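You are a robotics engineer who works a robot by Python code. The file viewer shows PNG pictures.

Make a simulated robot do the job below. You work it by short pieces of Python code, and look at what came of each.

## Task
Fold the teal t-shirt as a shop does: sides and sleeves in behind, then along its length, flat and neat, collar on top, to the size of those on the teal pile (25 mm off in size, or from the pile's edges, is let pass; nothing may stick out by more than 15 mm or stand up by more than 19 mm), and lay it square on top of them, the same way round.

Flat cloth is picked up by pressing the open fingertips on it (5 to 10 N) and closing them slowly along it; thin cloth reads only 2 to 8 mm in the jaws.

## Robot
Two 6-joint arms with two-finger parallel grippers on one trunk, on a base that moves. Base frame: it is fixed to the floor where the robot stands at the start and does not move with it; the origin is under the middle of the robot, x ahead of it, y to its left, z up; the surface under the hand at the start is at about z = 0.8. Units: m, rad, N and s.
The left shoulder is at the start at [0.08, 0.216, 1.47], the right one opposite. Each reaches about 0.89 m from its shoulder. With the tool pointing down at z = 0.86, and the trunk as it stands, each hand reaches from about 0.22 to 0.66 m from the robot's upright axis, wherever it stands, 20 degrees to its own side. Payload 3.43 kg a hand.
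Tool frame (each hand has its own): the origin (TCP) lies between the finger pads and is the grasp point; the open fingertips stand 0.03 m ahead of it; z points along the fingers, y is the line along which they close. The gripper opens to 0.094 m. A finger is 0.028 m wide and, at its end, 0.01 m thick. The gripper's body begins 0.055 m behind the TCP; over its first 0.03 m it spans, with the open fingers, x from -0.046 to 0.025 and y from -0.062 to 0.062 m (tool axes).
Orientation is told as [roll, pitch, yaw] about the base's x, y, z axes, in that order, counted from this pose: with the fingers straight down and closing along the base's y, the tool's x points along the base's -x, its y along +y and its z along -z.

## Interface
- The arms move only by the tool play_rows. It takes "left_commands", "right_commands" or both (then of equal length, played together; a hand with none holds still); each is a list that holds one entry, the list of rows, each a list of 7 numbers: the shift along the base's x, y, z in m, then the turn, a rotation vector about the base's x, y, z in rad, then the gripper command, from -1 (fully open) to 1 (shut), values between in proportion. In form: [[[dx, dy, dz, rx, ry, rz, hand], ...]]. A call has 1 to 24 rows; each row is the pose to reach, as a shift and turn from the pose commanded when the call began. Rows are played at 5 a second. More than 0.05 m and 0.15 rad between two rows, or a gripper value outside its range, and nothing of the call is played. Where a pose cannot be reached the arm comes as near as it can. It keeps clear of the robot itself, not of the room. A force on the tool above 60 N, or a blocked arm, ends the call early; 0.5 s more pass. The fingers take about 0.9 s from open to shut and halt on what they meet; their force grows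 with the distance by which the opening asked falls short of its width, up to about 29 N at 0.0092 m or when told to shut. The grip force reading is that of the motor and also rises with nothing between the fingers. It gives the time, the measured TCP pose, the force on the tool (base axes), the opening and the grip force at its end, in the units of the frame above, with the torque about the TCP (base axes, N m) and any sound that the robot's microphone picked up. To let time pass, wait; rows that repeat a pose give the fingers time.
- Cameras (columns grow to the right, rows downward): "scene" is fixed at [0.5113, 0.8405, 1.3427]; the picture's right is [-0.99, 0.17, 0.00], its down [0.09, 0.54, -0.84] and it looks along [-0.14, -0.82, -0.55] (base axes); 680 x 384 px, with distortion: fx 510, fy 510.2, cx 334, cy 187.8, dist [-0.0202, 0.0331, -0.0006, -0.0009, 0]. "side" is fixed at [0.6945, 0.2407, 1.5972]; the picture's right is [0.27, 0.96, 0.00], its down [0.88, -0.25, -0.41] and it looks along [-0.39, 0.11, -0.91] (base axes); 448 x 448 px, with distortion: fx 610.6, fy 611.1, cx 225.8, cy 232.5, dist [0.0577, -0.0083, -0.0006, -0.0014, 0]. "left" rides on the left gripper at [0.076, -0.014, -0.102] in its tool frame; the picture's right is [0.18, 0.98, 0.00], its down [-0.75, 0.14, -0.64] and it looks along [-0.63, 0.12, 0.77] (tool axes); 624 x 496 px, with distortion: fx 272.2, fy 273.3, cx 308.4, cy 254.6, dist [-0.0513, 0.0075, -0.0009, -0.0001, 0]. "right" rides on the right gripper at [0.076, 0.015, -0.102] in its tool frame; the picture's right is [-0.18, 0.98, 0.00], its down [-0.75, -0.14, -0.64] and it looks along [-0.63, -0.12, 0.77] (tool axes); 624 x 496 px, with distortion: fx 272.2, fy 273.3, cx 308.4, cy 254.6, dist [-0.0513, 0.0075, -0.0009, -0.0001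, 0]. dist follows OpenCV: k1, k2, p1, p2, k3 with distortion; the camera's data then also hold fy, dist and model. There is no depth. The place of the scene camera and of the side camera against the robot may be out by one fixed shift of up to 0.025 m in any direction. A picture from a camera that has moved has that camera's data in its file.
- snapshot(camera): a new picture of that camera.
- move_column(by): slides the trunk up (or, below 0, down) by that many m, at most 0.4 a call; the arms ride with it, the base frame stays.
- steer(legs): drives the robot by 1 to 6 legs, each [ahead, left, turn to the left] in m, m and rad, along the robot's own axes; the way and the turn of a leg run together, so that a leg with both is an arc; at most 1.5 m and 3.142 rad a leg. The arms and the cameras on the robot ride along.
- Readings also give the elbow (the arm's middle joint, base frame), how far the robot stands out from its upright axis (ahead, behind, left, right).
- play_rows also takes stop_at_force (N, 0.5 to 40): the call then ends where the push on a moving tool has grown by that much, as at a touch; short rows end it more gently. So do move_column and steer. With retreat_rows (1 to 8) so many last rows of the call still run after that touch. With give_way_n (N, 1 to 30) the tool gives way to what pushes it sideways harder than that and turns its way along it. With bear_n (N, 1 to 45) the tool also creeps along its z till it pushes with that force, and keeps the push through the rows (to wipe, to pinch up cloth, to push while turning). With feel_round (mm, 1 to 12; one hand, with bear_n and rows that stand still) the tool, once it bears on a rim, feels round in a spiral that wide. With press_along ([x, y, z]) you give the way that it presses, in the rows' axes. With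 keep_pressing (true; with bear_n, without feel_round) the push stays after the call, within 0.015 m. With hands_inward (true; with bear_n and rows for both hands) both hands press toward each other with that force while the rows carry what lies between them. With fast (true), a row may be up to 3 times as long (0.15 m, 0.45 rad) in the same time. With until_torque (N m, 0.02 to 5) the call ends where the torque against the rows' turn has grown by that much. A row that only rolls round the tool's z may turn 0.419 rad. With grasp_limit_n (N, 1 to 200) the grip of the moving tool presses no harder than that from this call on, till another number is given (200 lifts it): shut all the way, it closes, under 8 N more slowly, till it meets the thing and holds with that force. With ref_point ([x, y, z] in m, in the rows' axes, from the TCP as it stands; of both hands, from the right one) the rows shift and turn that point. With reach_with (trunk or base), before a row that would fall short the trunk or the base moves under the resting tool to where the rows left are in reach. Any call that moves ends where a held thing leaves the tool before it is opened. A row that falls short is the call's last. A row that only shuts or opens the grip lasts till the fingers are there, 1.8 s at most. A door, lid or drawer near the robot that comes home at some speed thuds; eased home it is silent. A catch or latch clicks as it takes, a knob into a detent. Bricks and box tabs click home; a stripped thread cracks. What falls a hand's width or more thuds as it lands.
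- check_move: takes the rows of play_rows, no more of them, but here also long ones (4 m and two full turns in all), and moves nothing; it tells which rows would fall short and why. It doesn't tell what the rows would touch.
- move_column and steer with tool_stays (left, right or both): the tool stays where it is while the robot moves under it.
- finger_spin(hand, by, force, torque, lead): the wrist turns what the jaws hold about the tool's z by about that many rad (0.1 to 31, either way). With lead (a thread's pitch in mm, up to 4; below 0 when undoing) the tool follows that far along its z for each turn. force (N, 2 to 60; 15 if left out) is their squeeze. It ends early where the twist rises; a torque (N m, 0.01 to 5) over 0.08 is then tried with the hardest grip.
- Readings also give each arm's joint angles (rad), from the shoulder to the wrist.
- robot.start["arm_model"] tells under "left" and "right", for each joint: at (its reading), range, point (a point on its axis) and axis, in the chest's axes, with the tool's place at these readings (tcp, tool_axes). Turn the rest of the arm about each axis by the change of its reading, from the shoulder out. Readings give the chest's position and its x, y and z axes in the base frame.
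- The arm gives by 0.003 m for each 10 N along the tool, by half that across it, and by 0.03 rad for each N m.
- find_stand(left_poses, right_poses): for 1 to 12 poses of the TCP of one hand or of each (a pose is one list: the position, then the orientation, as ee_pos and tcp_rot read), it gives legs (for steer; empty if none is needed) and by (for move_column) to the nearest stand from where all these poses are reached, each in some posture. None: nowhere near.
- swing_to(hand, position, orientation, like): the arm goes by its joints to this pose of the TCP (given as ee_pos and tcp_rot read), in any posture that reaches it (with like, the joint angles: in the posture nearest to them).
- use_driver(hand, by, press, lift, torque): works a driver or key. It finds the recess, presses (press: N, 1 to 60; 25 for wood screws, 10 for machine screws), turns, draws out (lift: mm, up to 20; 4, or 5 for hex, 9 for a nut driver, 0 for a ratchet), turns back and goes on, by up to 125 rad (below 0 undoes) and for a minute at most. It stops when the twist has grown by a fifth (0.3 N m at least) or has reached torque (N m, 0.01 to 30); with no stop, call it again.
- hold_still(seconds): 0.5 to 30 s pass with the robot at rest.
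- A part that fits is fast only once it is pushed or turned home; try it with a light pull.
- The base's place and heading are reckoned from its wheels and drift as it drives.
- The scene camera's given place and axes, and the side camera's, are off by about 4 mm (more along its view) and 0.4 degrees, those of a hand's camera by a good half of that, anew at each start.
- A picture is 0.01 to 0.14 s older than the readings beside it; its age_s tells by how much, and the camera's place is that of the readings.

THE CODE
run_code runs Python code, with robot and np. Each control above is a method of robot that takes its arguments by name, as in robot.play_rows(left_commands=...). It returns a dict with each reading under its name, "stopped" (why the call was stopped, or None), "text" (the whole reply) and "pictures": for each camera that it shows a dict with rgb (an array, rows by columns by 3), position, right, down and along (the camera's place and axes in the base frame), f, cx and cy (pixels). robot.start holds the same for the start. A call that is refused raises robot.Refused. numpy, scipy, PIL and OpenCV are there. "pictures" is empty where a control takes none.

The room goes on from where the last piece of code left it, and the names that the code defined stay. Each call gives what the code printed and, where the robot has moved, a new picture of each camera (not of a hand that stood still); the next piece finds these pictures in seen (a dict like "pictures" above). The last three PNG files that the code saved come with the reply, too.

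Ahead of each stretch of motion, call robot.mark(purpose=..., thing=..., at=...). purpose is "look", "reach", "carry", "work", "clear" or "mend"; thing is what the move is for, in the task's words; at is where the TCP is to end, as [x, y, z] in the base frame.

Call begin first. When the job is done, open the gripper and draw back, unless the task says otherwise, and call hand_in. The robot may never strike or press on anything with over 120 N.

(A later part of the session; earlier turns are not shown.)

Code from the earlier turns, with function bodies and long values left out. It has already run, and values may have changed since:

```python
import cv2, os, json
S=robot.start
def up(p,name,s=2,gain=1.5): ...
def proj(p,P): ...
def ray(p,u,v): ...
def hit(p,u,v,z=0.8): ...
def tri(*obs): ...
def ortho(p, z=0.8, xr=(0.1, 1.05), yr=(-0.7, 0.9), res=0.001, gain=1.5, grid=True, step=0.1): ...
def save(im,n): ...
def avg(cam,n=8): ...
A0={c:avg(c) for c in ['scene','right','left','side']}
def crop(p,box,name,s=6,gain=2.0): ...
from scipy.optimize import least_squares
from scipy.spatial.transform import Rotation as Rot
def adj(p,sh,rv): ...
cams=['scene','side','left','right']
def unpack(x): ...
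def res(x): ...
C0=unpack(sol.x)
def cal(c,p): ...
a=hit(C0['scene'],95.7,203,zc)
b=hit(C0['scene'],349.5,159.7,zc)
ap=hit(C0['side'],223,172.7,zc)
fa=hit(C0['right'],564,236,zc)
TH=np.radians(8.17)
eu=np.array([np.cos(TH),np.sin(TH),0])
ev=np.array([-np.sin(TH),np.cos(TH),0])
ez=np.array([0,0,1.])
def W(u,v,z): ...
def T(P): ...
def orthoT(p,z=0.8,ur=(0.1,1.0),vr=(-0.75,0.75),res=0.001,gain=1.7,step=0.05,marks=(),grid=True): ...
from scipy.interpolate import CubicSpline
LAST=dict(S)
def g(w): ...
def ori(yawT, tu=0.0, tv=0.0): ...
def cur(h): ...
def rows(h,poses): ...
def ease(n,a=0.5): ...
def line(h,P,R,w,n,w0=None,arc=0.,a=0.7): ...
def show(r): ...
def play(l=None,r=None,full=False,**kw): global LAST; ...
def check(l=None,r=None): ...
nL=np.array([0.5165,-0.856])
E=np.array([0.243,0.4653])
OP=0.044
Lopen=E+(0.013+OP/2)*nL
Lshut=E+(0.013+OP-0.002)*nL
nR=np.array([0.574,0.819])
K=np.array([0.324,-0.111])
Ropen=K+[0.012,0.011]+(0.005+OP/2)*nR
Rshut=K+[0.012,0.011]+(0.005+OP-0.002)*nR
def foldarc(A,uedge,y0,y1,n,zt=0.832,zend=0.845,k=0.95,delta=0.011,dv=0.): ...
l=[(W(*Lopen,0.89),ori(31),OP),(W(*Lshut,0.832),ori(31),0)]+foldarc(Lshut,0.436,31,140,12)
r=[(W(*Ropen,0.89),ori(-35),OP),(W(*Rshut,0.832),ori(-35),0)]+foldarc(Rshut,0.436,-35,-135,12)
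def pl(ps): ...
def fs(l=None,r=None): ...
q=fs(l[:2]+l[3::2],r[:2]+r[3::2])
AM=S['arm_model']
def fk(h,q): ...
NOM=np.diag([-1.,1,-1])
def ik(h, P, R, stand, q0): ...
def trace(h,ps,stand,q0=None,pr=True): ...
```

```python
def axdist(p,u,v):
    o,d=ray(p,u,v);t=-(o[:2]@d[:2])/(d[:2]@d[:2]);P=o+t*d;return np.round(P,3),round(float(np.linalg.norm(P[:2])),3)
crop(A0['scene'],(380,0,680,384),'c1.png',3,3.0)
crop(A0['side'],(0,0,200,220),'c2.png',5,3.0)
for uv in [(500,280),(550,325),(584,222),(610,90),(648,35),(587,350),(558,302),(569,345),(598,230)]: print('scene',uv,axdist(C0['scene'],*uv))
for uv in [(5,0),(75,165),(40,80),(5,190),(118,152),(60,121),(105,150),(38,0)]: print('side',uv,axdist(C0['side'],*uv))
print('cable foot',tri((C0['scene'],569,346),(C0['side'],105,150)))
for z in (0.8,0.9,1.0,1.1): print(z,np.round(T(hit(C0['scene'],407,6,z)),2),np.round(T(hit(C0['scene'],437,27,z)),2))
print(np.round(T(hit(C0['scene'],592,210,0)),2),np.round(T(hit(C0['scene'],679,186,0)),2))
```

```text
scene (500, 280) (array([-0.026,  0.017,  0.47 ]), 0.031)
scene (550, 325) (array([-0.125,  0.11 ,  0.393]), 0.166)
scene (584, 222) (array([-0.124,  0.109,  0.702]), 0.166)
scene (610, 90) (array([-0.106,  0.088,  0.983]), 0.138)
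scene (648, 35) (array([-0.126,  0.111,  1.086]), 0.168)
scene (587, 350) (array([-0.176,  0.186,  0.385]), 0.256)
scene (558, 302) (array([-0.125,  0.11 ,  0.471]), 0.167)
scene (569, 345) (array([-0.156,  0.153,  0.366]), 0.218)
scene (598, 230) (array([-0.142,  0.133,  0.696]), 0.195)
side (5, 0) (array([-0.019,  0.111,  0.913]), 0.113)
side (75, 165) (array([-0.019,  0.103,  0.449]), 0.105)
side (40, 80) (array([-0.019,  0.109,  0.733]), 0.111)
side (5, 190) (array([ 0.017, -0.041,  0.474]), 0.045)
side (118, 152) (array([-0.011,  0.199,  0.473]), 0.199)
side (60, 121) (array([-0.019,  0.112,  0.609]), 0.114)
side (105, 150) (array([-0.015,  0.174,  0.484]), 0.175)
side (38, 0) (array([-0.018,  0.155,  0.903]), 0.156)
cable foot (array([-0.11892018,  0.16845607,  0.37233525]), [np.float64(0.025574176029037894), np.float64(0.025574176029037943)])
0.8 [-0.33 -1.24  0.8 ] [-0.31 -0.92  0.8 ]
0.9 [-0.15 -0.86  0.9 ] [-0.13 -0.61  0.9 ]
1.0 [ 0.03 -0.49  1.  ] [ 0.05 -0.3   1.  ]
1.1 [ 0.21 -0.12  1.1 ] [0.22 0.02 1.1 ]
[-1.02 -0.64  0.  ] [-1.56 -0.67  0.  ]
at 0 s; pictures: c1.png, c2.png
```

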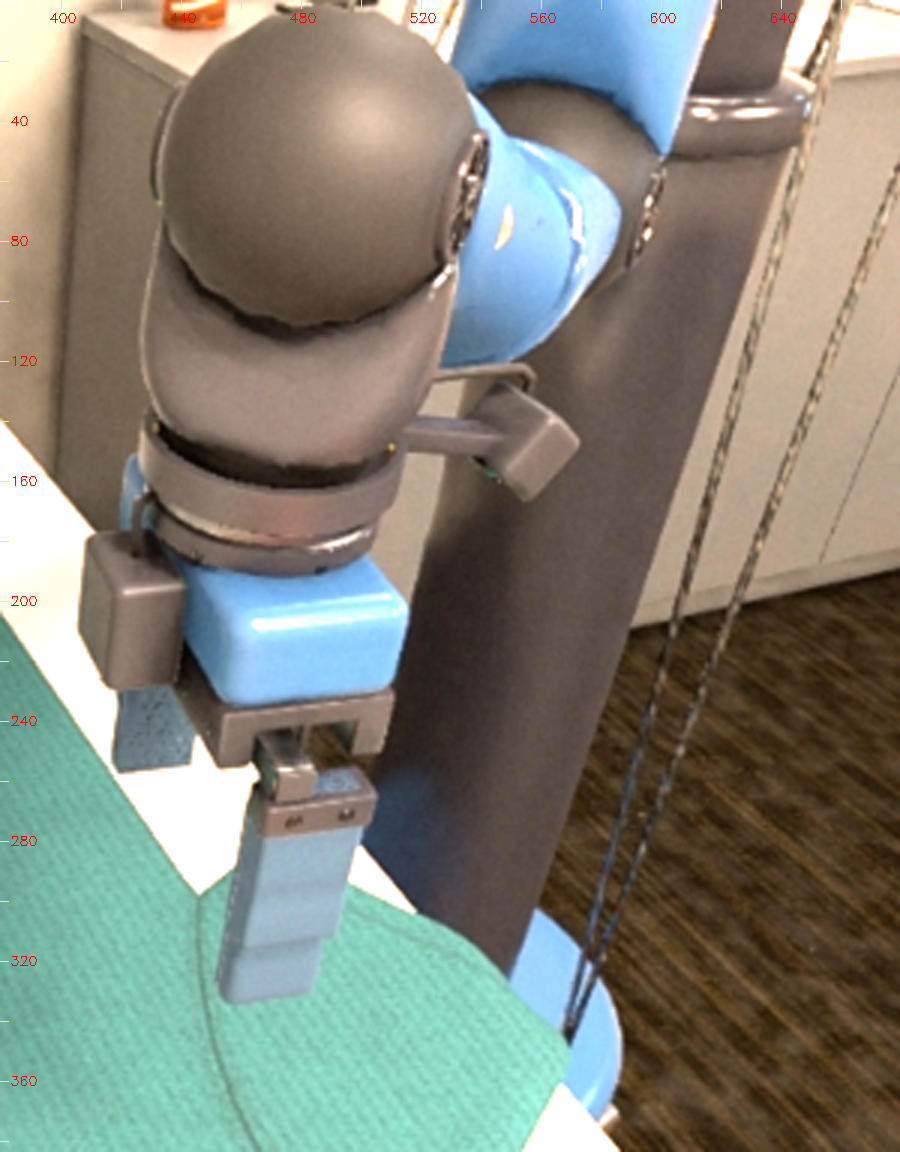

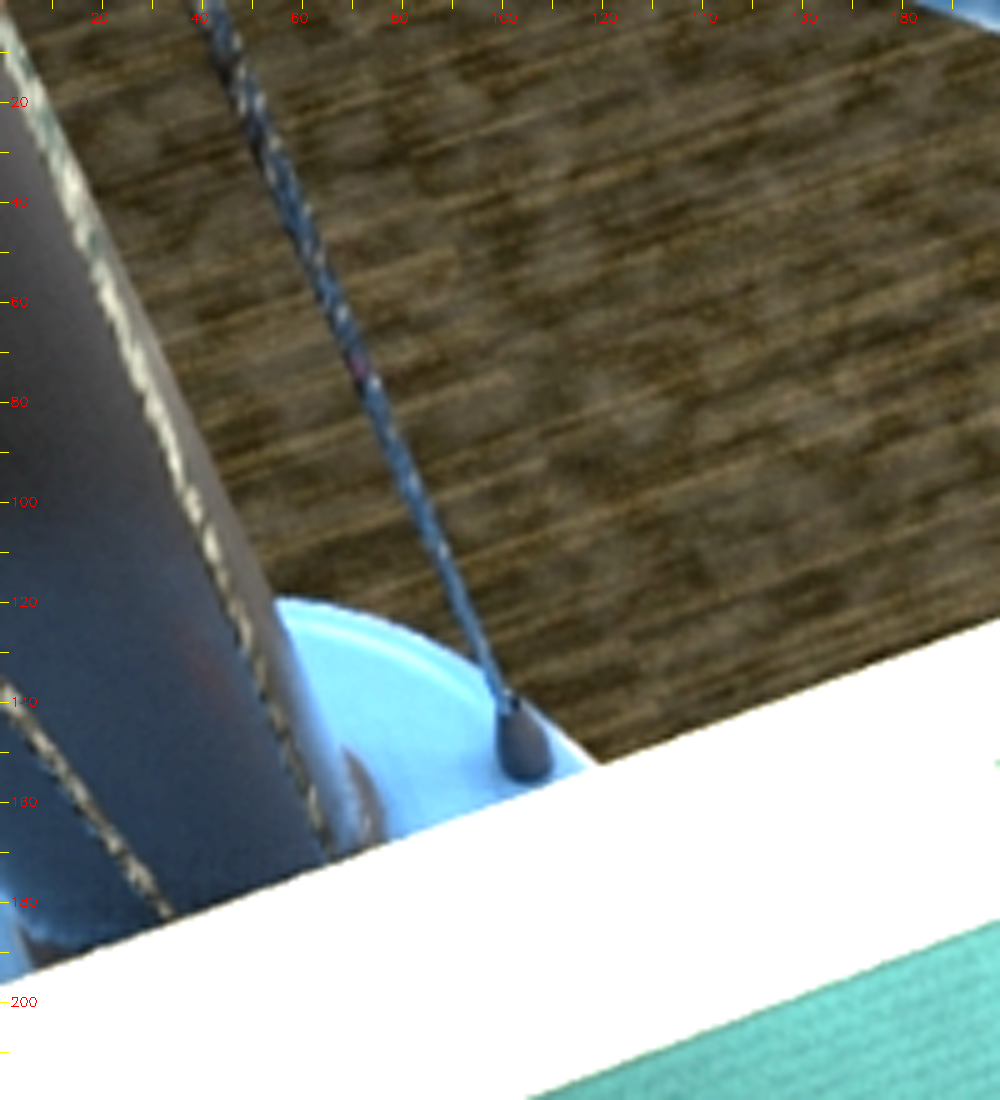

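```python
def steer(legs,**kw):
    global LAST
    res=robot.steer(legs=legs,**kw);LAST={**LAST,**res};show(LAST);return res
def column(by,**kw):
    global LAST
    res=robot.move_column(by=by,**kw);LAST={**LAST,**res};show(LAST);return res
_=trace('left',l[::3]+l[-1:],(0,0.18,-8.17,1.47));_=trace('right',r[::3]+r[-1:],(0,0.18,-8.17,1.47))
robot.mark(purpose='reach',thing='near sleeve and hem corner of the teal t-shirt',at=W(*Lopen,0.832).tolist())
steer([[-0.022,0.18,0.0]])
check(l,r)
```

```text
l [0.261 0.435 0.89 ] q [ 28 -31 120   0 -88  12] err 0.000 elb [-0.04  0.33  1.14]
l [0.282 0.418 0.878] q [ 20 -28 116   0 -88  32] err 0.000 elb [-0.03  0.35  1.13]
l [0.378 0.418 0.982] q [  16  -12  123    0 -111   66] err 0.000 elb [0.07 0.38 1.11]
l [0.527 0.418 0.961] q [  13   11   94    0 -105  103] err 0.000 elb [0.21 0.39 1.12]
l [0.588 0.418 0.862] q [ 13  22  60   0 -82 130] err 0.000 elb [0.28 0.39 1.15]
l [0.59  0.418 0.845] q [ 12  24  54   0 -78 136] err 0.000 elb [0.29 0.4  1.15]
r [ 0.351 -0.078  0.89 ] q [ -2  -8 103   0 -95  29] err 0.000 elb [ 0.03 -0.04  1.11]
r [ 0.367 -0.062  0.853] q [ -5  -5  93   0 -88  44] err 0.000 elb [ 0.05 -0.05  1.11]
r [ 0.408 -0.062  0.901] q [ -6   1  96   0 -96  72] err 0.000 elb [ 0.09 -0.05  1.11]
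r [ 0.472 -0.062  0.895] q [ -6  11  82   0 -93 104] err 0.000 elb [ 0.15 -0.05  1.12]
r [ 0.497 -0.062  0.852] q [ -6  17  66   0 -83 128] err 0.000 elb [ 0.19 -0.05  1.13]
r [ 0.498 -0.062  0.845] q [ -6  17  64   0 -81 133] err 0.000 elb [ 0.19 -0.05  1.13]
stopped None t 2.0
left uvz [0.4275 0.626  1.0128] rot [ 0.1  0.1 -0.3] F [-0.1, 1.1, 1.5] w 0.0941 gf 0.1 elb [0.189 0.441 1.118] q [0.813, 0.161, 0.0, 1.843, 0.0, -2.004, -0.813]
right uvz [0.5362 0.153  1.0331] rot [ 0.2 -0.1 -0.2] F [-0.1, 0.2, 0.4] w 0.0941 gf 0.0 elb [0.247 0.036 1.173] q [-0.539, 0.517, 0.0, 1.377, 0.0, -1.892, 0.538]
chest [-0.0212, 0.1758, 1.4694] base [-0.023, 0.1774, -0.005]
left hand would fall short: row 1, 2, 3, 4, 5, 6, 7 (row 1: the arm would meet the robot's body; short by 0.127 m and 0.314 rad; another posture of the arm reaches the last pose; with reach_with the robot looks for a place from which the rows are in reach)
at 2 s; pictures: scene, right, left, side
```

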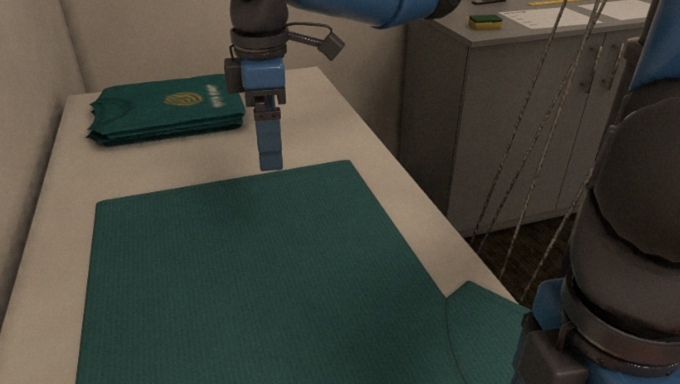

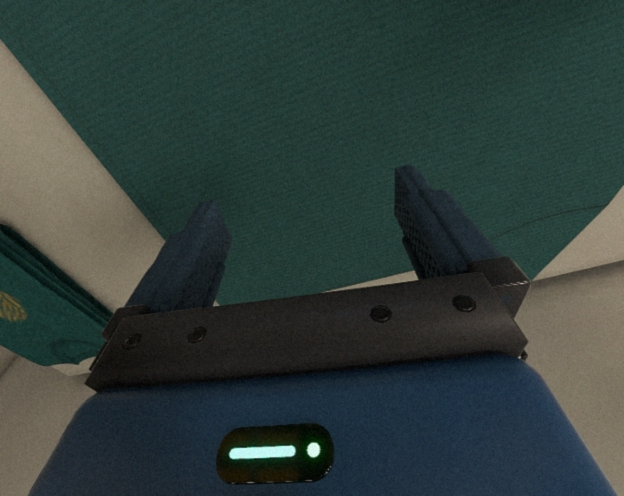

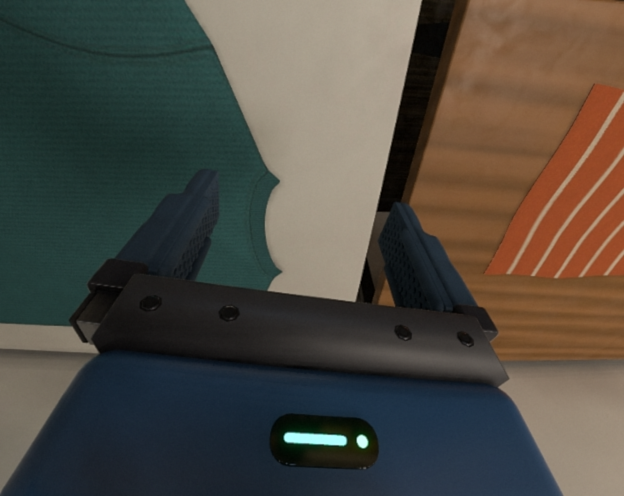

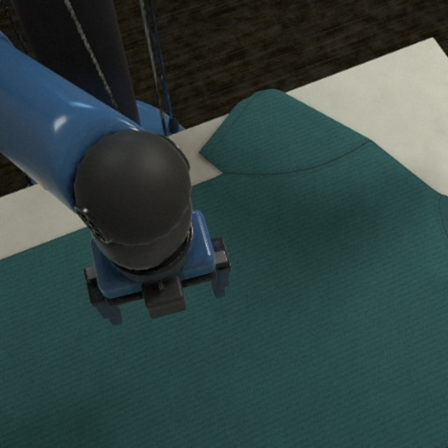

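```python
def chk1(h,ps):
    return robot.check_move(**{h+'_commands':rows(h,ps)})['text']
def stand_now():
    c=T(LAST['chest position']);return (c[0],c[1],np.degrees(LAST['robot x, y, heading'][2]+0.004-TH),c[2])
print(stand_now())
for u in (0.26,0.30,0.34):
  for v in (0.36,0.42,0.46):
    for z in (0.835,0.89):
        ps=[(W(0.40,v,0.95),ori(31),0.04),(W(u,v,z),ori(31),0.04)]
        q,e,pts=ik('left',ps[1][0],ps[1][1],stand_now(),LAST['left_joint angles'])
        print(u,v,z,np.round(np.degrees(q[[0,1,3]])),np.round(pts[3],2),chk1('left',ps)[:110])
fs(l[:2]+l[3::2],r[:2]+r[3::2]);
```

```text
(np.float64(0.0039982190900863055), np.float64(0.17702851251735602), np.float64(-8.227295779513083), np.float64(1.4694))
0.26 0.36 0.835 [  1. -31. 110.] [-0.04  0.4   1.14] every row is in reach
0.26 0.36 0.89 [  1. -33. 121.] [-0.05  0.4   1.15] every row is in reach
0.26 0.42 0.835 [ 24. -31. 109.] [-0.03  0.34  1.14] left hand would fall short: row 2 (row 2: the arm would meet the robot's body; short by 0.058 m and 0.0 rad; n
0.26 0.42 0.89 [ 24. -33. 120.] [-0.04  0.33  1.14] left hand would fall short: row 2 (row 2: the arm would meet the robot's body; short by 0.051 m and 0.0 rad; n
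0.26 0.46 0.835 [ 37. -28. 108.] [-0.01  0.31  1.13] left hand would fall short: row 2 (row 2: the arm would meet the robot's body; short by 0.101 m and 0.0 rad; n
0.26 0.46 0.89 [ 37. -30. 119.] [-0.02  0.31  1.14] left hand would fall short: row 2 (row 2: the arm would meet the robot's body; short by 0.084 m and 0.0 rad; n
0.3 0.36 0.835 [  2. -25. 106.] [-0.01  0.39  1.13] every row is in reach
0.3 0.36 0.89 [  2. -27. 117.] [-0.02  0.39  1.13] every row is in reach
0.3 0.42 0.835 [ 21. -25. 106.] [-0.    0.35  1.12] every row is in reach
0.3 0.42 0.89 [ 21. -26. 117.] [-0.01  0.35  1.13] left hand would fall short: row 2 (row 2: the arm would meet the robot's body; short by 0.007 m and 0.0 rad; n
0.3 0.46 0.835 [ 32. -23. 105.] [0.02 0.34 1.12] left hand would fall short: row 2 (row 2: the arm would meet the robot's body; short by 0.056 m and 0.0 rad; n
0.3 0.46 0.89 [ 32. -24. 116.] [0.01 0.33 1.12] left hand would fall short: row 2 (row 2: the arm would meet the robot's body; short by 0.044 m and 0.0 rad; n
0.34 0.36 0.835 [  3. -19. 102.] [0.03 0.39 1.12] every row is in reach
0.34 0.36 0.89 [  3. -20. 113.] [0.02 0.39 1.12] every row is in reach
0.34 0.42 0.835 [ 19. -19. 102.] [0.03 0.36 1.11] every row is in reach
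0.34 0.42 0.89 [ 19. -20. 113.] [0.03 0.36 1.12] every row is in reach
0.34 0.46 0.835 [ 28. -17. 101.] [0.05 0.35 1.11] every row is in reach
0.34 0.46 0.89 [ 28. -18. 112.] [0.04 0.35 1.11] every row is in reach
legs: [[0.075, 0.075, 0.0]]
by: 0.0
at 2 s; pictures: scene, side
```

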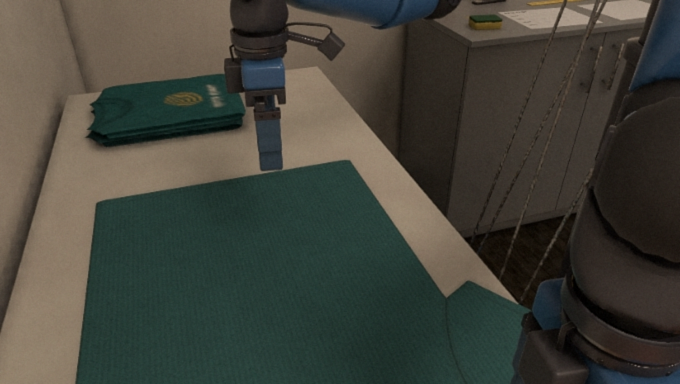

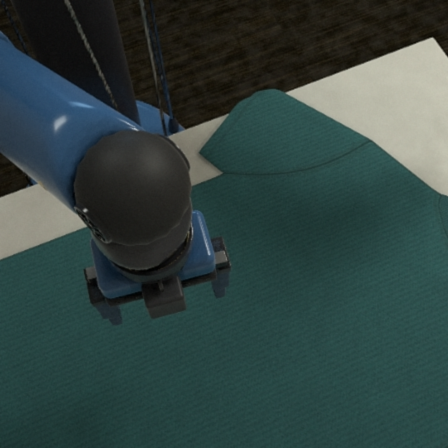

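```python
A1={c:cal(c,avg(c)) for c in cams}
crop(A1['side'],(0,0,220,170),'c1.png',5,3.0)
crop(A1['scene'],(380,0,680,330),'c2.png',3,3.0)
save(np.vstack([orthoT(A1['left'],0.8,(0.2,1.0),(-0.2,0.9)),orthoT(A1['right'],0.8,(0.3,1.0),(-0.2,0.9))]),'c3.png')
```

```text
at 2 s; pictures: c1.png, c2.png, c3.png
```

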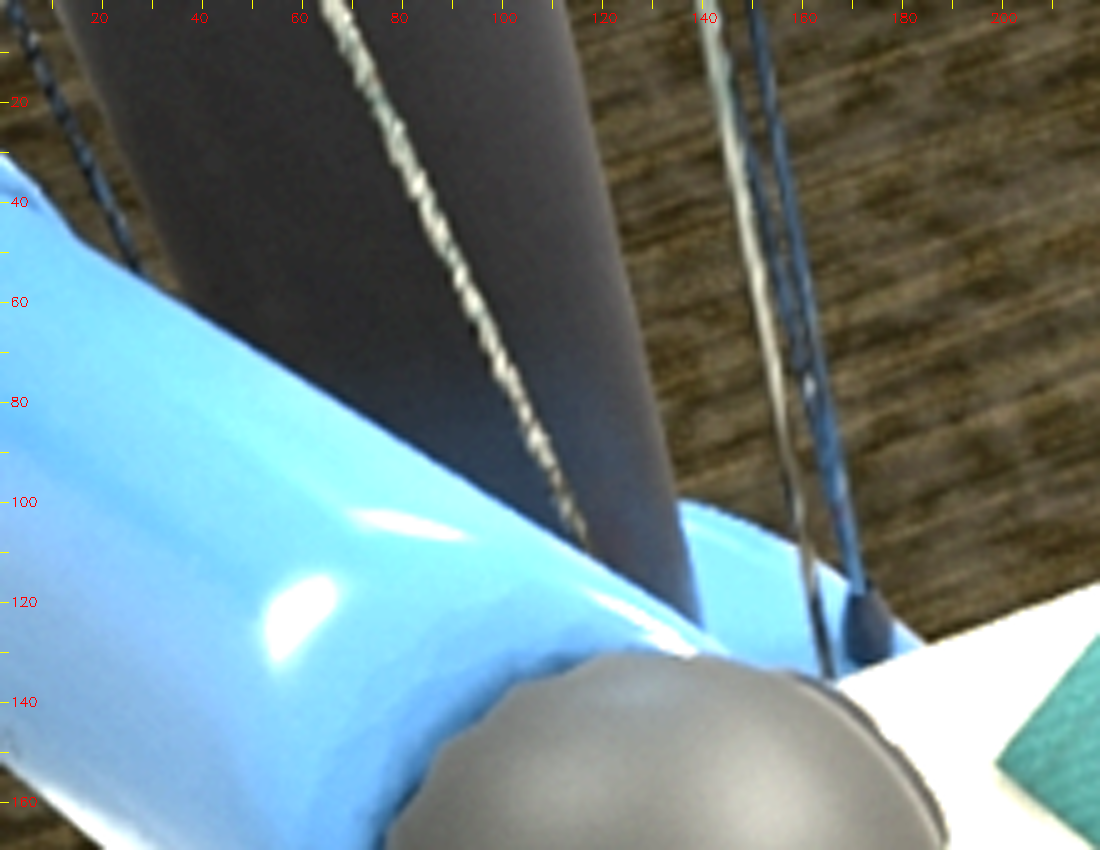

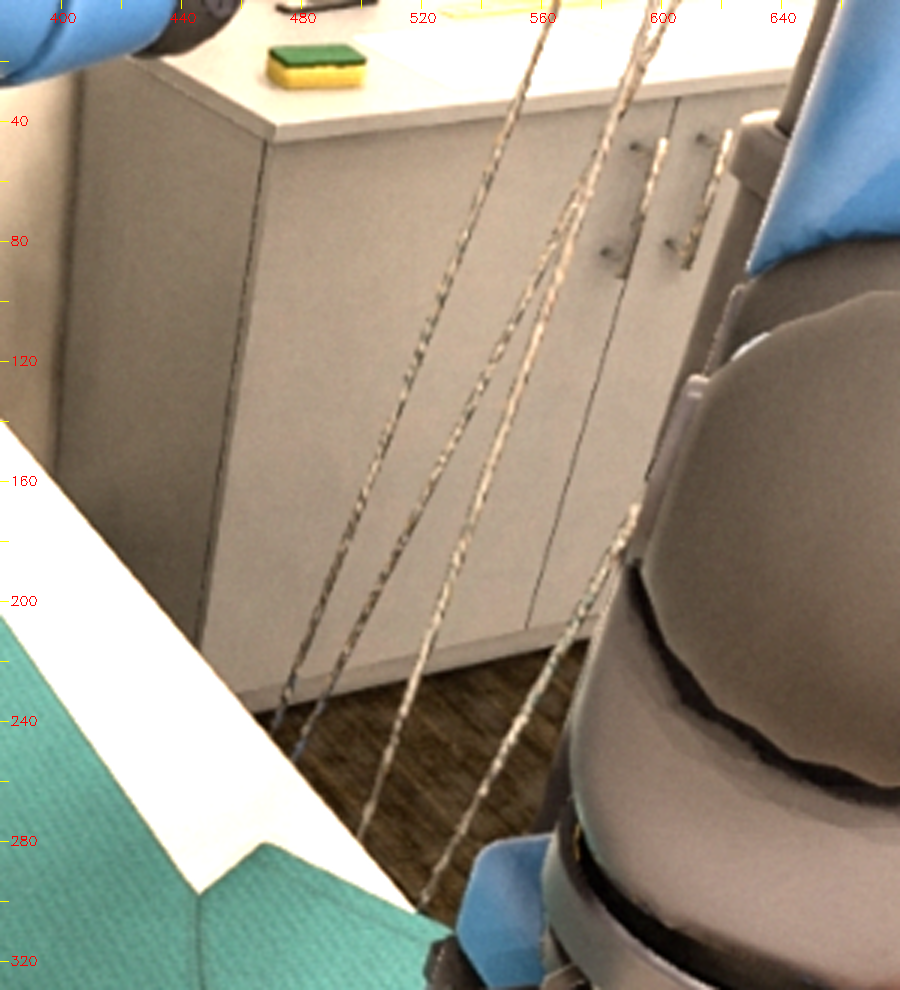

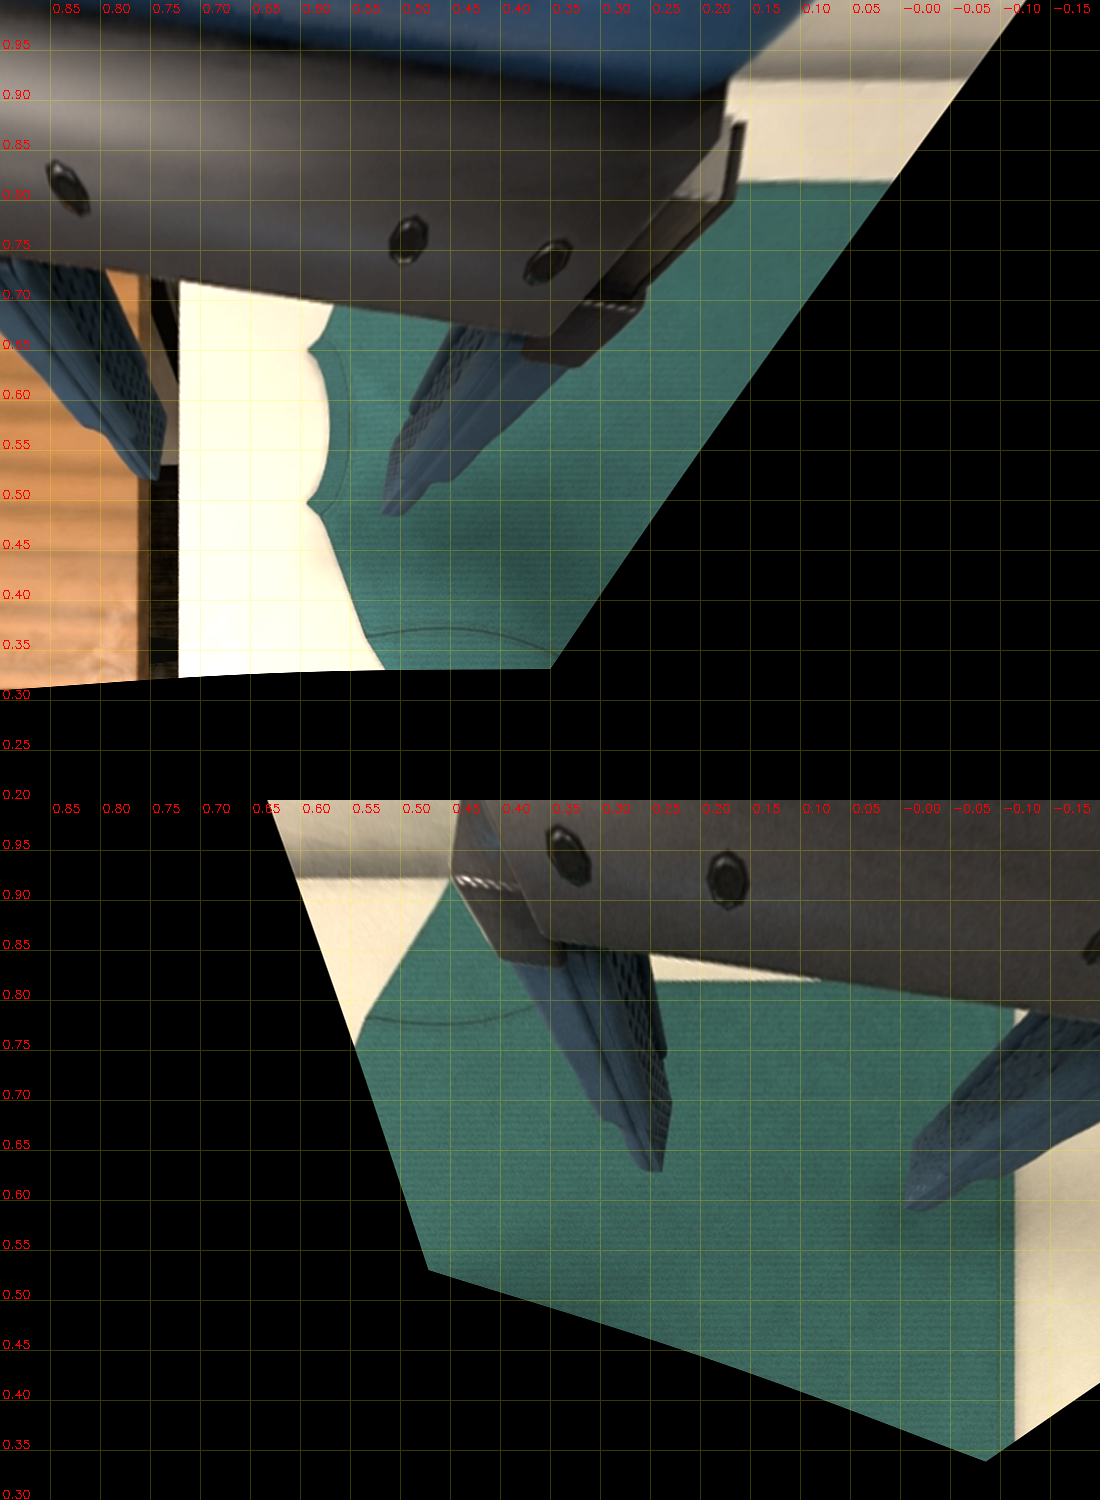

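```python
def isect(p,a,b,q,c,d,z):
    A,B,C,D=hit(p,*a,z),hit(p,*b,z),hit(q,*c,z),hit(q,*d,z)
    t=np.linalg.solve(np.c_[(B-A)[:2],(C-D)[:2]],(C-A)[:2]);return A+(B-A)*t[0]
ch=np.array(LAST['chest position'])
for n,sl in {'C':((499,280),(598,0)),'D':((520,300),(591,170)),'A':((470,243),(564,0)),'B':((478,250),(574,60))}.items():
  for m,ll in {'L1':((141,0),(165,135)),'L2':((66,0),(116,108))}.items():
    print(n,m,[np.round(isect(A1['scene'],*sl,A1['side'],*ll,z)-ch*[1,1,0],3) for z in (0.4,0.8,1.2)])
print('cab',np.round(T(hit(A1['scene'],459,237,0)),2),np.round(T(hit(A1['scene'],575,213,0)),2),np.round(T(hit(A1['scene'],470,42,0.9)),2),np.round(T(hit(A1['scene'],470,42,0.85)),2))
# far fold trial
nF=np.array([-0.5165,-0.856]);EF=np.array([0.875,0.4815])
FLo=EF+(0.013+OP/2)*nF;FLs=EF+(0.013+OP-0.002)*nF
FRo=np.array([1.145-Ropen[0],Ropen[1]]);FRs=np.array([1.145-Rshut[0],Rshut[1]])
print(FLo,FLs,FRo,FRs)
fl=[(W(*FLo,0.87),ori(-31),OP),(W(*FLo,0.832),ori(-31),OP)]+foldarc(FLs,0.709,-31,-140,6)
fr=[(W(*FRo,0.87),ori(-145),OP),(W(*FRo,0.832),ori(-145),OP)]+foldarc(FRs,0.709,-145,-45,6)
for st in [(0.10,0.24,-8.2,1.26),(0.14,0.24,-8.2,1.33)]:
    print(st);_=trace('left',fl,st,[0,1,0,1,0,-2,-0.5]);_=trace('right',fr,st,[0,1,0,1,0,-2,2.5])
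st=(0.10,0.24,-8.2,1.47);print(st);_=trace('left',l[:2]+l[3::2],st,[0,0,0,1,0,-2,0]);_=trace('right',r[:2]+r[3::2],st)
```

```text
C L1 [array([0.21 , 0.111, 0.4  ]), array([0.173, 0.113, 0.8  ]), array([0.136, 0.116, 1.2  ])]
C L2 [array([0.198, 0.095, 0.4  ]), array([0.121, 0.045, 0.8  ]), array([ 0.044, -0.005,  1.2  ])]
D L1 [array([0.195, 0.112, 0.4  ]), array([0.112, 0.118, 0.8  ]), array([0.028, 0.125, 1.2  ])]
D L2 [array([0.174, 0.091, 0.4  ]), array([0.023, 0.03 , 0.8  ]), array([-0.129, -0.032,  1.2  ])]
A L1 [array([0.31 , 0.102, 0.4  ]), array([0.244, 0.107, 0.8  ]), array([0.177, 0.112, 1.2  ])]
A L2 [array([0.318, 0.113, 0.4  ]), array([0.21 , 0.059, 0.8  ]), array([0.101, 0.004, 1.2  ])]
B L1 [array([0.329, 0.1  , 0.4  ]), array([0.228, 0.108, 0.8  ]), array([0.127, 0.116, 1.2  ])]
B L2 [array([0.343, 0.117, 0.4  ]), array([0.184, 0.055, 0.8  ]), array([ 0.025, -0.008,  1.2  ])]
cab [-0.36 -0.65  0.  ] [-0.94 -0.64  0.  ] [-0.15 -0.45  0.9 ] [-0.24 -0.59  0.85]
[0.8569225 0.45154  ] [0.8465925 0.43442  ] [ 0.793502 -0.077887] [ 0.782022 -0.061507]
(0.1, 0.24, -8.2, 1.26)
l [0.857 0.452 0.87 ] q [  9  59  33   0 -92 -32] err 0.000 elb [0.54 0.45 1.1 ]
l [0.857 0.452 0.832] q [  9  65  12   0 -78 -32] err 0.000 elb [0.55 0.45 1.14]
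l [0.838 0.434 0.871] q [  8  73   2   0 -79 -43] err 0.019 elb [0.57 0.44 1.19]
l [0.795 0.434 0.934] q [  7  78   2   0 -92 -62] err 0.058 elb [0.57 0.44 1.22]
l [0.714 0.434 0.969] q [   7   79    2    0 -105  -85] err 0.119 elb [0.57 0.44 1.23]
l [0.634 0.434 0.941] q [   7   74    2    0 -110 -107] err 0.170 elb [0.57 0.44 1.19]
l [0.591 0.434 0.883] q [   7   66    2    0 -105 -126] err 0.185 elb [0.56 0.44 1.15]
l [0.582 0.434 0.845] q [   7   62    2    0 -101 -139] err 0.180 elb [0.55 0.44 1.12]
r [ 0.794 -0.078  0.87 ] q [  0  61  28   0 -89 137] err 0.000 elb [ 0.48 -0.03  1.12]
r [ 0.794 -0.078  0.832] q [  0  65  12   0 -77 137] err 0.004 elb [ 0.49 -0.03  1.14]
r [ 0.778 -0.062  0.853] q [ -1  72   2   0 -76 126] err 0.011 elb [ 0.5  -0.03  1.18]
r [ 0.756 -0.062  0.887] q [ -1  74   2   0 -83 109] err 0.033 elb [ 0.5  -0.03  1.2 ]
r [ 0.714 -0.062  0.908] q [  0  75   2   0 -90  87] err 0.064 elb [ 0.5  -0.03  1.2 ]
r [ 0.673 -0.062  0.895] q [  0  73   2   0 -93  66] err 0.089 elb [ 0.5  -0.04  1.19]
r [ 0.651 -0.062  0.865] q [  0  70   2   0 -92  48] err 0.097 elb [ 0.5  -0.04  1.17]
r [ 0.647 -0.062  0.845] q [  1  68   2   0 -89  36] err 0.095 elb [ 0.49 -0.04  1.16]
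(0.14, 0.24, -8.2, 1.33)
l [0.857 0.452 0.87 ] q [  9  47  44   0 -91 -32] err 0.000 elb [0.54 0.45 1.11]
l [0.857 0.452 0.832] q [  9  49  32   0 -81 -32] err 0.000 elb [0.55 0.45 1.12]
l [0.838 0.434 0.871] q [  7  42  53   0 -95 -43] err 0.000 elb [0.52 0.44 1.08]
l [0.795 0.434 0.934] q [   7   35   77    0 -112  -62] err 0.000 elb [0.49 0.44 1.05]
l [0.714 0.434 0.969] q [   7   20  104    0 -115  -85] err 0.040 elb [0.41 0.44 1.  ]
l [0.634 0.434 0.941] q [   7    6  119    0 -115 -107] err 0.040 elb [0.32 0.44 0.97]
l [0.591 0.434 0.883] q [   7    0  118    0 -115 -126] err 0.011 elb [0.28 0.44 0.97]
l [0.582 0.434 0.845] q [   7   -2  114    0 -112 -139] err 0.000 elb [0.27 0.44 0.97]
r [ 0.794 -0.078  0.87 ] q [  1  48  41   0 -89 136] err 0.000 elb [ 0.48 -0.03  1.12]
r [ 0.794 -0.078  0.832] q [  1  52  26   0 -78 136] err 0.000 elb [ 0.49 -0.03  1.14]
r [ 0.778 -0.062  0.853] q [ -1  44  47   0 -90 126] err 0.000 elb [ 0.46 -0.02  1.09]
r [ 0.756 -0.062  0.887] q [  -1   38   63    0 -101  108] err 0.000 elb [ 0.44 -0.02  1.07]
r [ 0.714 -0.062  0.908] q [   0   31   78    0 -110   87] err 0.000 elb [ 0.41 -0.02  1.04]
r [ 0.673 -0.062  0.895] q [   1   24   88    0 -112   65] err 0.000 elb [ 0.37 -0.01  1.02]
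r [ 0.651 -0.062  0.865] q [   1   20   89    0 -109   47] err 0.000 elb [ 0.34 -0.01  1.  ]
r [ 0.647 -0.062  0.845] q [   1   18   88    0 -106   36] err 0.000 elb [ 0.34 -0.01  1.  ]
(0.1, 0.24, -8.2, 1.47)
l [0.261 0.435 0.89 ] q [  1 -49 126   0 -77  38] err 0.000 elb [-0.04  0.47  1.2 ]
l [0.271 0.418 0.832] q [-13 -43 113   0 -70  52] err 0.000 elb [0.   0.52 1.18]
l [0.282 0.418 0.878] q [-10 -44 122   0 -78  62] err 0.000 elb [-0.01  0.51  1.19]
l [0.334 0.418 0.953] q [ -3 -38 134   0 -96  74] err 0.000 elb [0.02 0.48 1.16]
l [0.43  0.418 0.995] q [   2  -20  131    0 -112   92] err 0.000 elb [0.12 0.45 1.12]
l [0.527 0.418 0.961] q [   4   -5  113    0 -107  112] err 0.000 elb [0.21 0.44 1.11]
l [0.579 0.418 0.89 ] q [  5   2  92   0 -94 131] err 0.000 elb [0.26 0.44 1.11]
l [0.59  0.418 0.845] q [  5   5  81   0 -85 144] err 0.000 elb [0.28 0.44 1.11]
r [ 0.351 -0.078  0.89 ] q [ 16 -21 113   0 -92  10] err 0.000 elb [0.06 0.05 1.12]
r [ 0.363 -0.062  0.832] q [ 11 -19 101   0 -82  15] err 0.000 elb [0.07 0.04 1.12]
r [ 0.367 -0.062  0.853] q [ 11 -19 105   0 -86  27] err 0.000 elb [0.07 0.04 1.12]
r [ 0.389 -0.062  0.887] q [  9 -16 109   0 -93  47] err 0.000 elb [0.09 0.04 1.11]
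r [ 0.43  -0.062  0.908] q [  7 -10 108   0 -98  70] err 0.000 elb [0.12 0.02 1.11]
r [ 0.472 -0.062  0.895] q [  5  -4  99   0 -96  93] err 0.000 elb [0.16 0.01 1.11]
r [ 0.494 -0.062  0.865] q [  4   0  90   0 -90 111] err 0.000 elb [0.18 0.01 1.11]
r [ 0.498 -0.062  0.845] q [  4   1  85   0 -86 123] err 0.000 elb [0.19 0.01 1.11]
at 2 s; pictures: none, as the robot has not moved
```

```python
d01=np.array(LAST['chest position'])-np.array(S['chest position'])
s2=dict(A1['side']);s2['position']=A1['side']['position']-d01
for n,a1,a2 in [('L1',((0.5,5),(65,170)),((141,0),(165,135))),('L2',((0,137),(35,183)),((66,0),(116,108))),('rear',((43,0),(100,138)),((150.5,0),(171,117)))]:
    print(n,[np.round(isect(C0['side'],*a1,s2,*a2,z),3) for z in (0.35,0.8,1.2)])
# project mirrored candidates into the scene picture
for n,P in {'C-L1':[(0.21,0.111,0.4),(0.173,0.113,0.8),(0.136,0.116,1.2)],'C-L2':[(0.198,0.095,0.4),(0.121,0.045,0.8),(0.044,-0.005,1.2)],'D-L1':[(0.195,0.112,0.4),(0.112,0.118,0.8),(0.028,0.125,1.2)],'D-L2':[(0.174,0.091,0.4),(0.023,0.03,0.8),(-0.129,-0.032,1.2)]}.items():
    print(n,[np.round(proj(A1['scene'],np.array(p)*[1,-1,1]+ch*[1,1,0])) for p in P])
```

```text
L1 [array([0.227, 0.11 , 0.35 ]), array([0.126, 0.117, 0.8  ]), array([0.036, 0.124, 1.2  ])]
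L2 [array([0.189, 0.098, 0.35 ]), array([0.129, 0.046, 0.8  ]), array([ 0.075, -0.   ,  1.2  ])]
rear [array([-0.13 ,  0.163,  0.35 ]), array([-0.103,  0.154,  0.8  ]), array([-0.078,  0.146,  1.2  ])]
C-L1 [array([419., 327.]), array([454., 183.]), array([509., -40.])]
C-L2 [array([426., 331.]), array([494., 200.]), array([613., -27.])]
D-L1 [array([424., 326.]), array([483., 178.]), array([571., -44.])]
D-L2 [array([436., 331.]), array([547., 199.]), array([743., -30.])]
at 2 s; pictures: none, as the robot has not moved
```

```python
def shifted(ps,du,dv,dz=0): return [(P-W(du,dv,dz),R,w) for P,R,w in ps]
sn=stand_now()
l=[(W(0.33,0.43,0.95),ori(20),OP),(W(*Lopen,0.875),ori(31),OP),(W(*Lopen,0.832),ori(31),OP),(W(*Lshut,0.832),ori(31),0)]+foldarc(Lshut,0.436,31,140,10)
r=[(W(0.42,-0.03,0.95),ori(-25),OP),(W(*Ropen,0.875),ori(-35),OP),(W(*Ropen,0.832),ori(-35),OP),(W(*Rshut,0.832),ori(-35),0)]+foldarc(Rshut,0.436,-35,-135,10)
for u0,v0 in [(0.0,0.24),(0.03,0.24),(0.05,0.235),(0.05,0.245),(0.05,0.26),(0.06,0.25)]:
    t=robot.check_move(left_commands=rows('left',shifted(l,u0-sn[0],v0-sn[1])),right_commands=rows('right',shifted(r,u0-sn[0],v0-sn[1])))['text']
    print(u0,v0,t[:200])
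```

```text
0.0 0.24 every row is in reach
0.03 0.24 every row is in reach
0.05 0.235 left hand would fall short: row 1, 2, 3, 4, 5, 6, 7 (row 1: the arm would meet the robot's body; short by 0.099 m and 0.157 rad; another posture of the arm reaches the last pose; with reach_with the r
0.05 0.245 every row is in reach
0.05 0.26 every row is in reach
0.06 0.25 left hand would fall short: row 1, 2, 3, 4, 5, 6, 7 (row 1: the arm would meet the robot's body; short by 0.119 m and 0.192 rad; another posture of the arm reaches the last pose; with reach_with the r
at 2 s; pictures: scene, side
```

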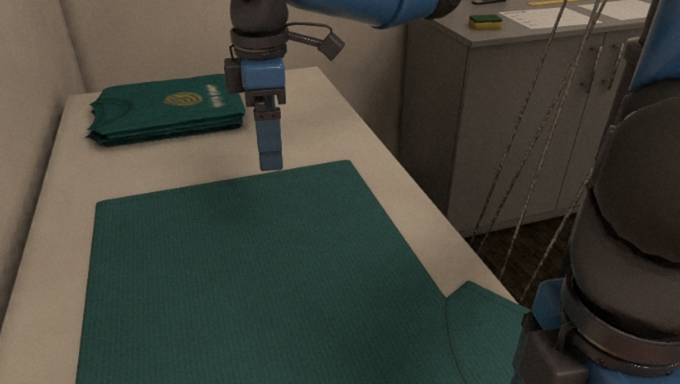

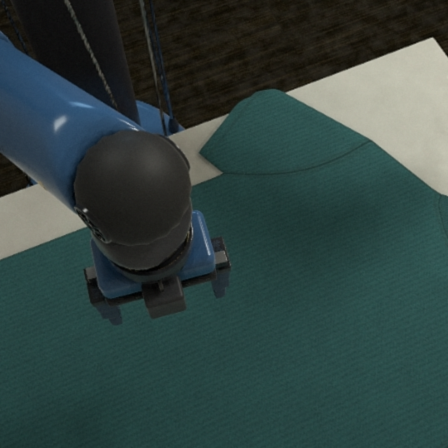

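```python
def spline(h,way,n,a=0.7):
    p0,R0=cur(h);w0=LAST[h+'_gripper_width']
    Ps=np.array([p0]+[p for p,_,_ in way]);ws=[w0]+[w for _,_,w in way]
    rv=np.array([[0,0,0]]+[(R*R0.inv()).as_rotvec() for _,R,_ in way])
    d=np.r_[0,np.cumsum(np.linalg.norm(np.diff(Ps,axis=0),axis=1)+0.1*np.linalg.norm(np.diff(rv,axis=0),axis=1)+1e-4)];d/=d[-1]
    cs=CubicSpline(d,np.c_[Ps,rv],bc_type='natural');out=[]
    for s in ease(n,a):
        x=cs(s);out.append((x[:3],Rot.from_rotvec(x[3:])*R0,float(np.interp(s,d,ws))))
    return out
steer([[0.035,0.079,0.0]])
l=spline('left',[(W(0.44,0.57,0.985),ori(5),0.075),(W(0.36,0.455,0.93),ori(22),0.055),(W(*Lopen,0.875),ori(31),OP)],15)
r=spline('right',[(W(0.44,0.03,0.96),ori(-25),0.06),(W(*Ropen,0.875),ori(-35),OP)],15)
t=robot.check_move(left_commands=rows('left',l),right_commands=rows('right',r))['text'];print(t)
if t.startswith('every'): play(l,r)
```

```text
stopped None t 3.7
left uvz [0.476  0.7043 1.0092] rot [-0.2  0.1 -0.3] F [0.3, 0.4, 1.9] w 0.0941 gf 0.1 elb [0.235 0.514 1.118] q [0.813, 0.161, 0.0, 1.841, 0.0, -2.004, -0.813]
right uvz [0.5842 0.2315 1.0322] rot [-0.2  0.  -0.2] F [-1.7, 0.7, -1.8] w 0.0941 gf 0.0 elb [0.293 0.11  1.173] q [-0.539, 0.517, 0.0, 1.377, 0.0, -1.892, 0.538]
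chest [0.0157, 0.2631, 1.4694] base [0.0155, 0.2587, -0.006]
every row is in reach
stopped None t 7.6
left uvz [0.2584 0.4325 0.8771] rot [ 0.2 -0.2 39.1] F [0.3, 0.7, 1.1] w 0.0487 gf 0.0 elb [-0.041  0.504  1.17 ] q [-0.091, -0.707, 0.0, 2.115, -0.005, -1.41, 0.778]
right uvz [ 0.3489 -0.0807  0.8762] rot [  0.3  -0.1 -26.8] F [-0.9, -1.5, -1.8] w 0.0437 gf 0.1 elb [0.056 0.046 1.108] q [0.265, -0.225, 0.0, 1.829, 0.005, -1.6, 0.197]
chest [0.0134, 0.2582, 1.4694] base [0.0155, 0.2587, -0.006]
at 8 s; pictures: scene, right, left, side
```

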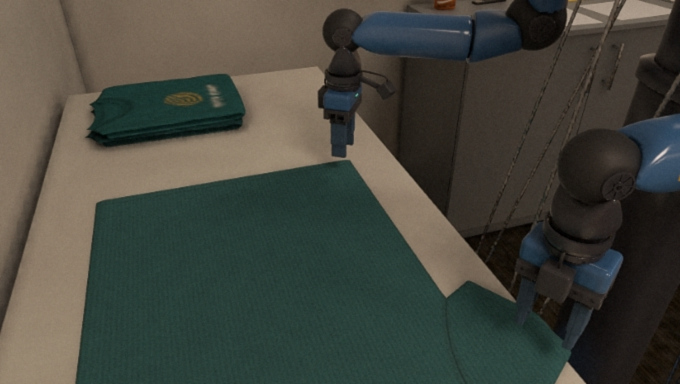

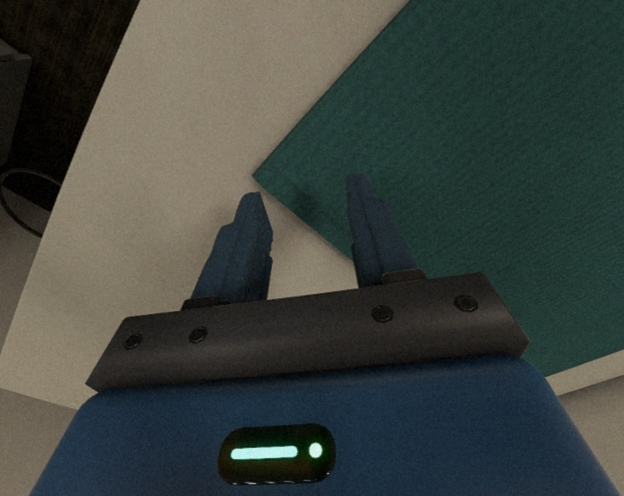

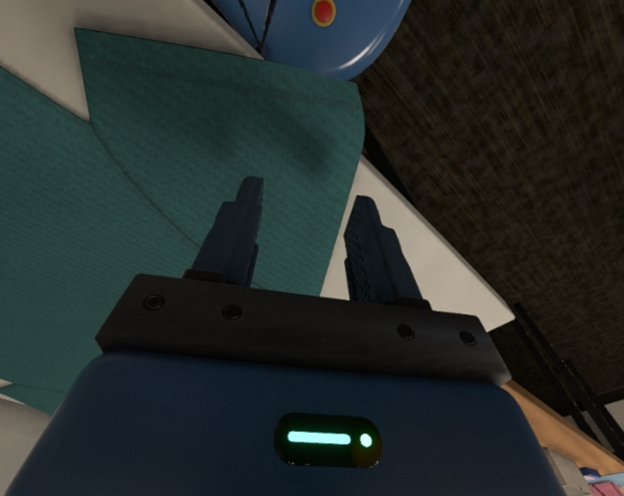

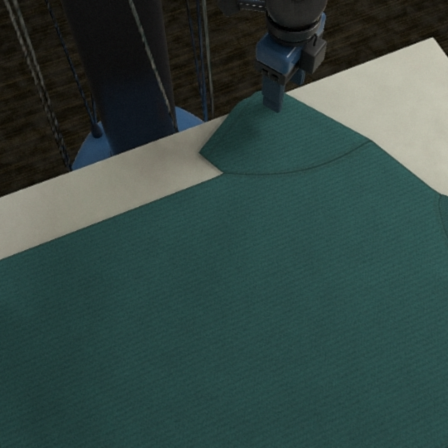

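```python
def fing(c,yaw,w):
    a=np.radians(yaw);x=np.array([np.cos(a),np.sin(a)]);y=np.array([-np.sin(a),np.cos(a)]);out=[]
    for s in(-1,1):
        for dx in(-0.014,0.014):
            for dy in(w/2,w/2+0.01): out.append(np.array(c)+x*dx+y*s*dy)
    return out
A2={c:cal(c,avg(c,4)) for c in cams}
i1=orthoT(A2['left'],0.802,(0.15,0.45),(0.25,0.6),0.0005,2.2,marks=fing(Lopen,31,OP))
i2=orthoT(A2['right'],0.802,(0.2,0.5),(-0.25,0.1),0.0005,2.2,marks=fing(Ropen,-35,OP))
save(np.hstack([i1,i2]),'c1.png')
```

```text
Traceback (most recent call last):
  File "code18", line 11, in <module>
    save(np.hstack([i1,i2]),'c1.png')
         ~~~~~~~~~^^^^^^^^^
ValueError: all the input array dimensions except for the concatenation axis must match exactly, but along dimension 0, the array at index 0 has size 601 and the array at index 1 has size 600
at 8 s; pictures: none, as the robot has not moved
```

```python
def hs(*ims):
    h=min(i.shape[0] for i in ims);return np.hstack([i[:h] for i in ims])
def vs(*ims):
    w=min(i.shape[1] for i in ims);return np.vstack([i[:,:w] for i in ims])
save(hs(i1,i2),'c1.png')
```

```text
at 8 s; pictures: c1.png
```

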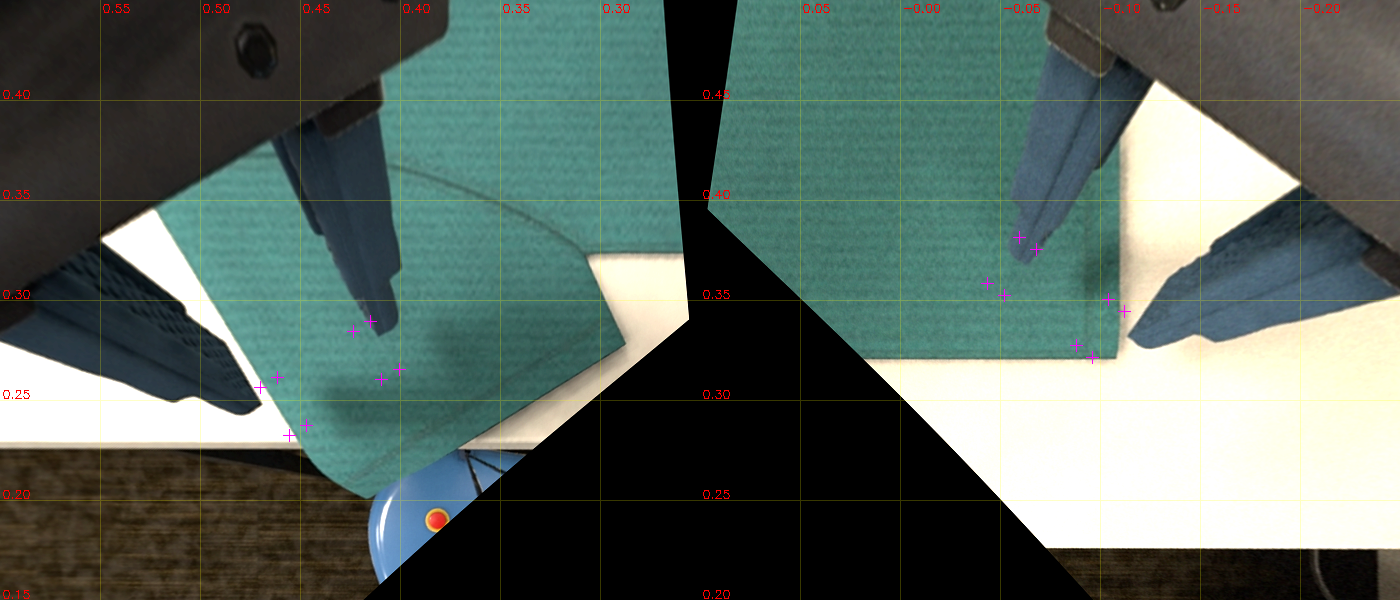

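```python
Lopen=Lopen+[0.001,-0.005];Lshut=Lshut+[0.001,-0.005];Ropen=Ropen+[-0.001,0.004];Rshut=Rshut+[-0.001,0.004]
play(line('left',W(*Lopen,0.838),ori(31),OP,4,w0=OP),line('right',W(*Ropen,0.838),ori(-35),OP,4,w0=OP))
def still(h,w,n): p,R=cur(h);return [(p,R,w)]*n
play(still('left',OP,6),still('right',OP,6),bear_n=7,full=True);
```

```text
stopped None t 8.9
left uvz [0.2626 0.4296 0.8382] rot [-0.1  0.2 39. ] F [-1.0, 0.6, 0.7] w 0.0437 gf 0.0 elb [-0.026  0.501  1.16 ] q [-0.091, -0.658, 0.0, 1.97, 0.003, -1.312, 0.777]
right uvz [ 0.351  -0.0743  0.8374] rot [ -0.2  -0.2 -26.8] F [-1.9, -1.4, -0.4] w 0.0437 gf 0.1 elb [0.061 0.043 1.107] q [0.234, -0.211, 0.0, 1.693, -0.003, -1.48, 0.229]
chest [0.0135, 0.2581, 1.4694] base [0.0155, 0.2587, -0.006]
time: 10.4
left_ee_pos: [0.1984, 0.4632, 0.8323]
left_tcp_rot: [-0.004, 0.002, 0.682]
left_contact_force: [-0.8, -1.1, 5.4]
left_mean force: [-1.42, -0.17, 2.09]
left_moment: [0.06, -0.32, 0.08]
left_gripper_width: 0.0437
left_grip_force: 0.1
left_joint angles: [-0.086, -0.653, 0.0, 1.948, 0.003, -1.297, 0.771]
left_elbow: [-0.095, 0.491, 1.159]
right_ee_pos: [0.3579, -0.0235, 0.8323]
right_tcp_rot: [-0.003, -0.005, -0.468]
right_contact_force: [-3.0, -1.7, 7.0]
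right_mean force: [-2.65, -1.21, 4.15]
right_moment: [0.41, -0.39, 0.04]
right_gripper_width: 0.0437
right_grip_force: 0.1
right_joint angles: [0.234, -0.208, 0.0, 1.672, -0.005, -1.461, 0.23]
right_elbow: [0.055, 0.051, 1.107]
left joints allow a turn about the tool's z of: [3.665, -2.094]
right joints allow a turn about the tool's z of: [2.793, -3.142]
trunk travel left (down, up): [-0.801, 0.039]
robot x, y, heading: [0.0154, 0.2587, -0.006]
stands out: [0.39, 0.37, 0.35, 0.36]
chest position: [0.0123, 0.2586, 1.4695]
chest axes: [[1.0, -0.0055, 0.0009], [0.0055, 1.0, -0.0003], [-0.0008, 0.0003, 1.0]]
stopped None t 10.4
left uvz [0.2622 0.4303 0.8323] rot [-0.2  0.1 39.1] F [-0.8, -1.1, 5.4] w 0.0437 gf 0.1 elb [-0.024  0.5    1.159] q [-0.086, -0.653, 0.0, 1.948, 0.003, -1.297, 0.771]
right uvz [ 0.3509 -0.0741  0.8323] rot [ -0.2  -0.3 -26.8] F [-3.0, -1.7, 7.0] w 0.0437 gf 0.1 elb [0.062 0.043 1.107] q [0.234, -0.208, 0.0, 1.672, -0.005, -1.461, 0.23]
chest [0.0123, 0.2586, 1.4695] base [0.0154, 0.2587, -0.006]
at 10 s; pictures: scene, right, left, side
```

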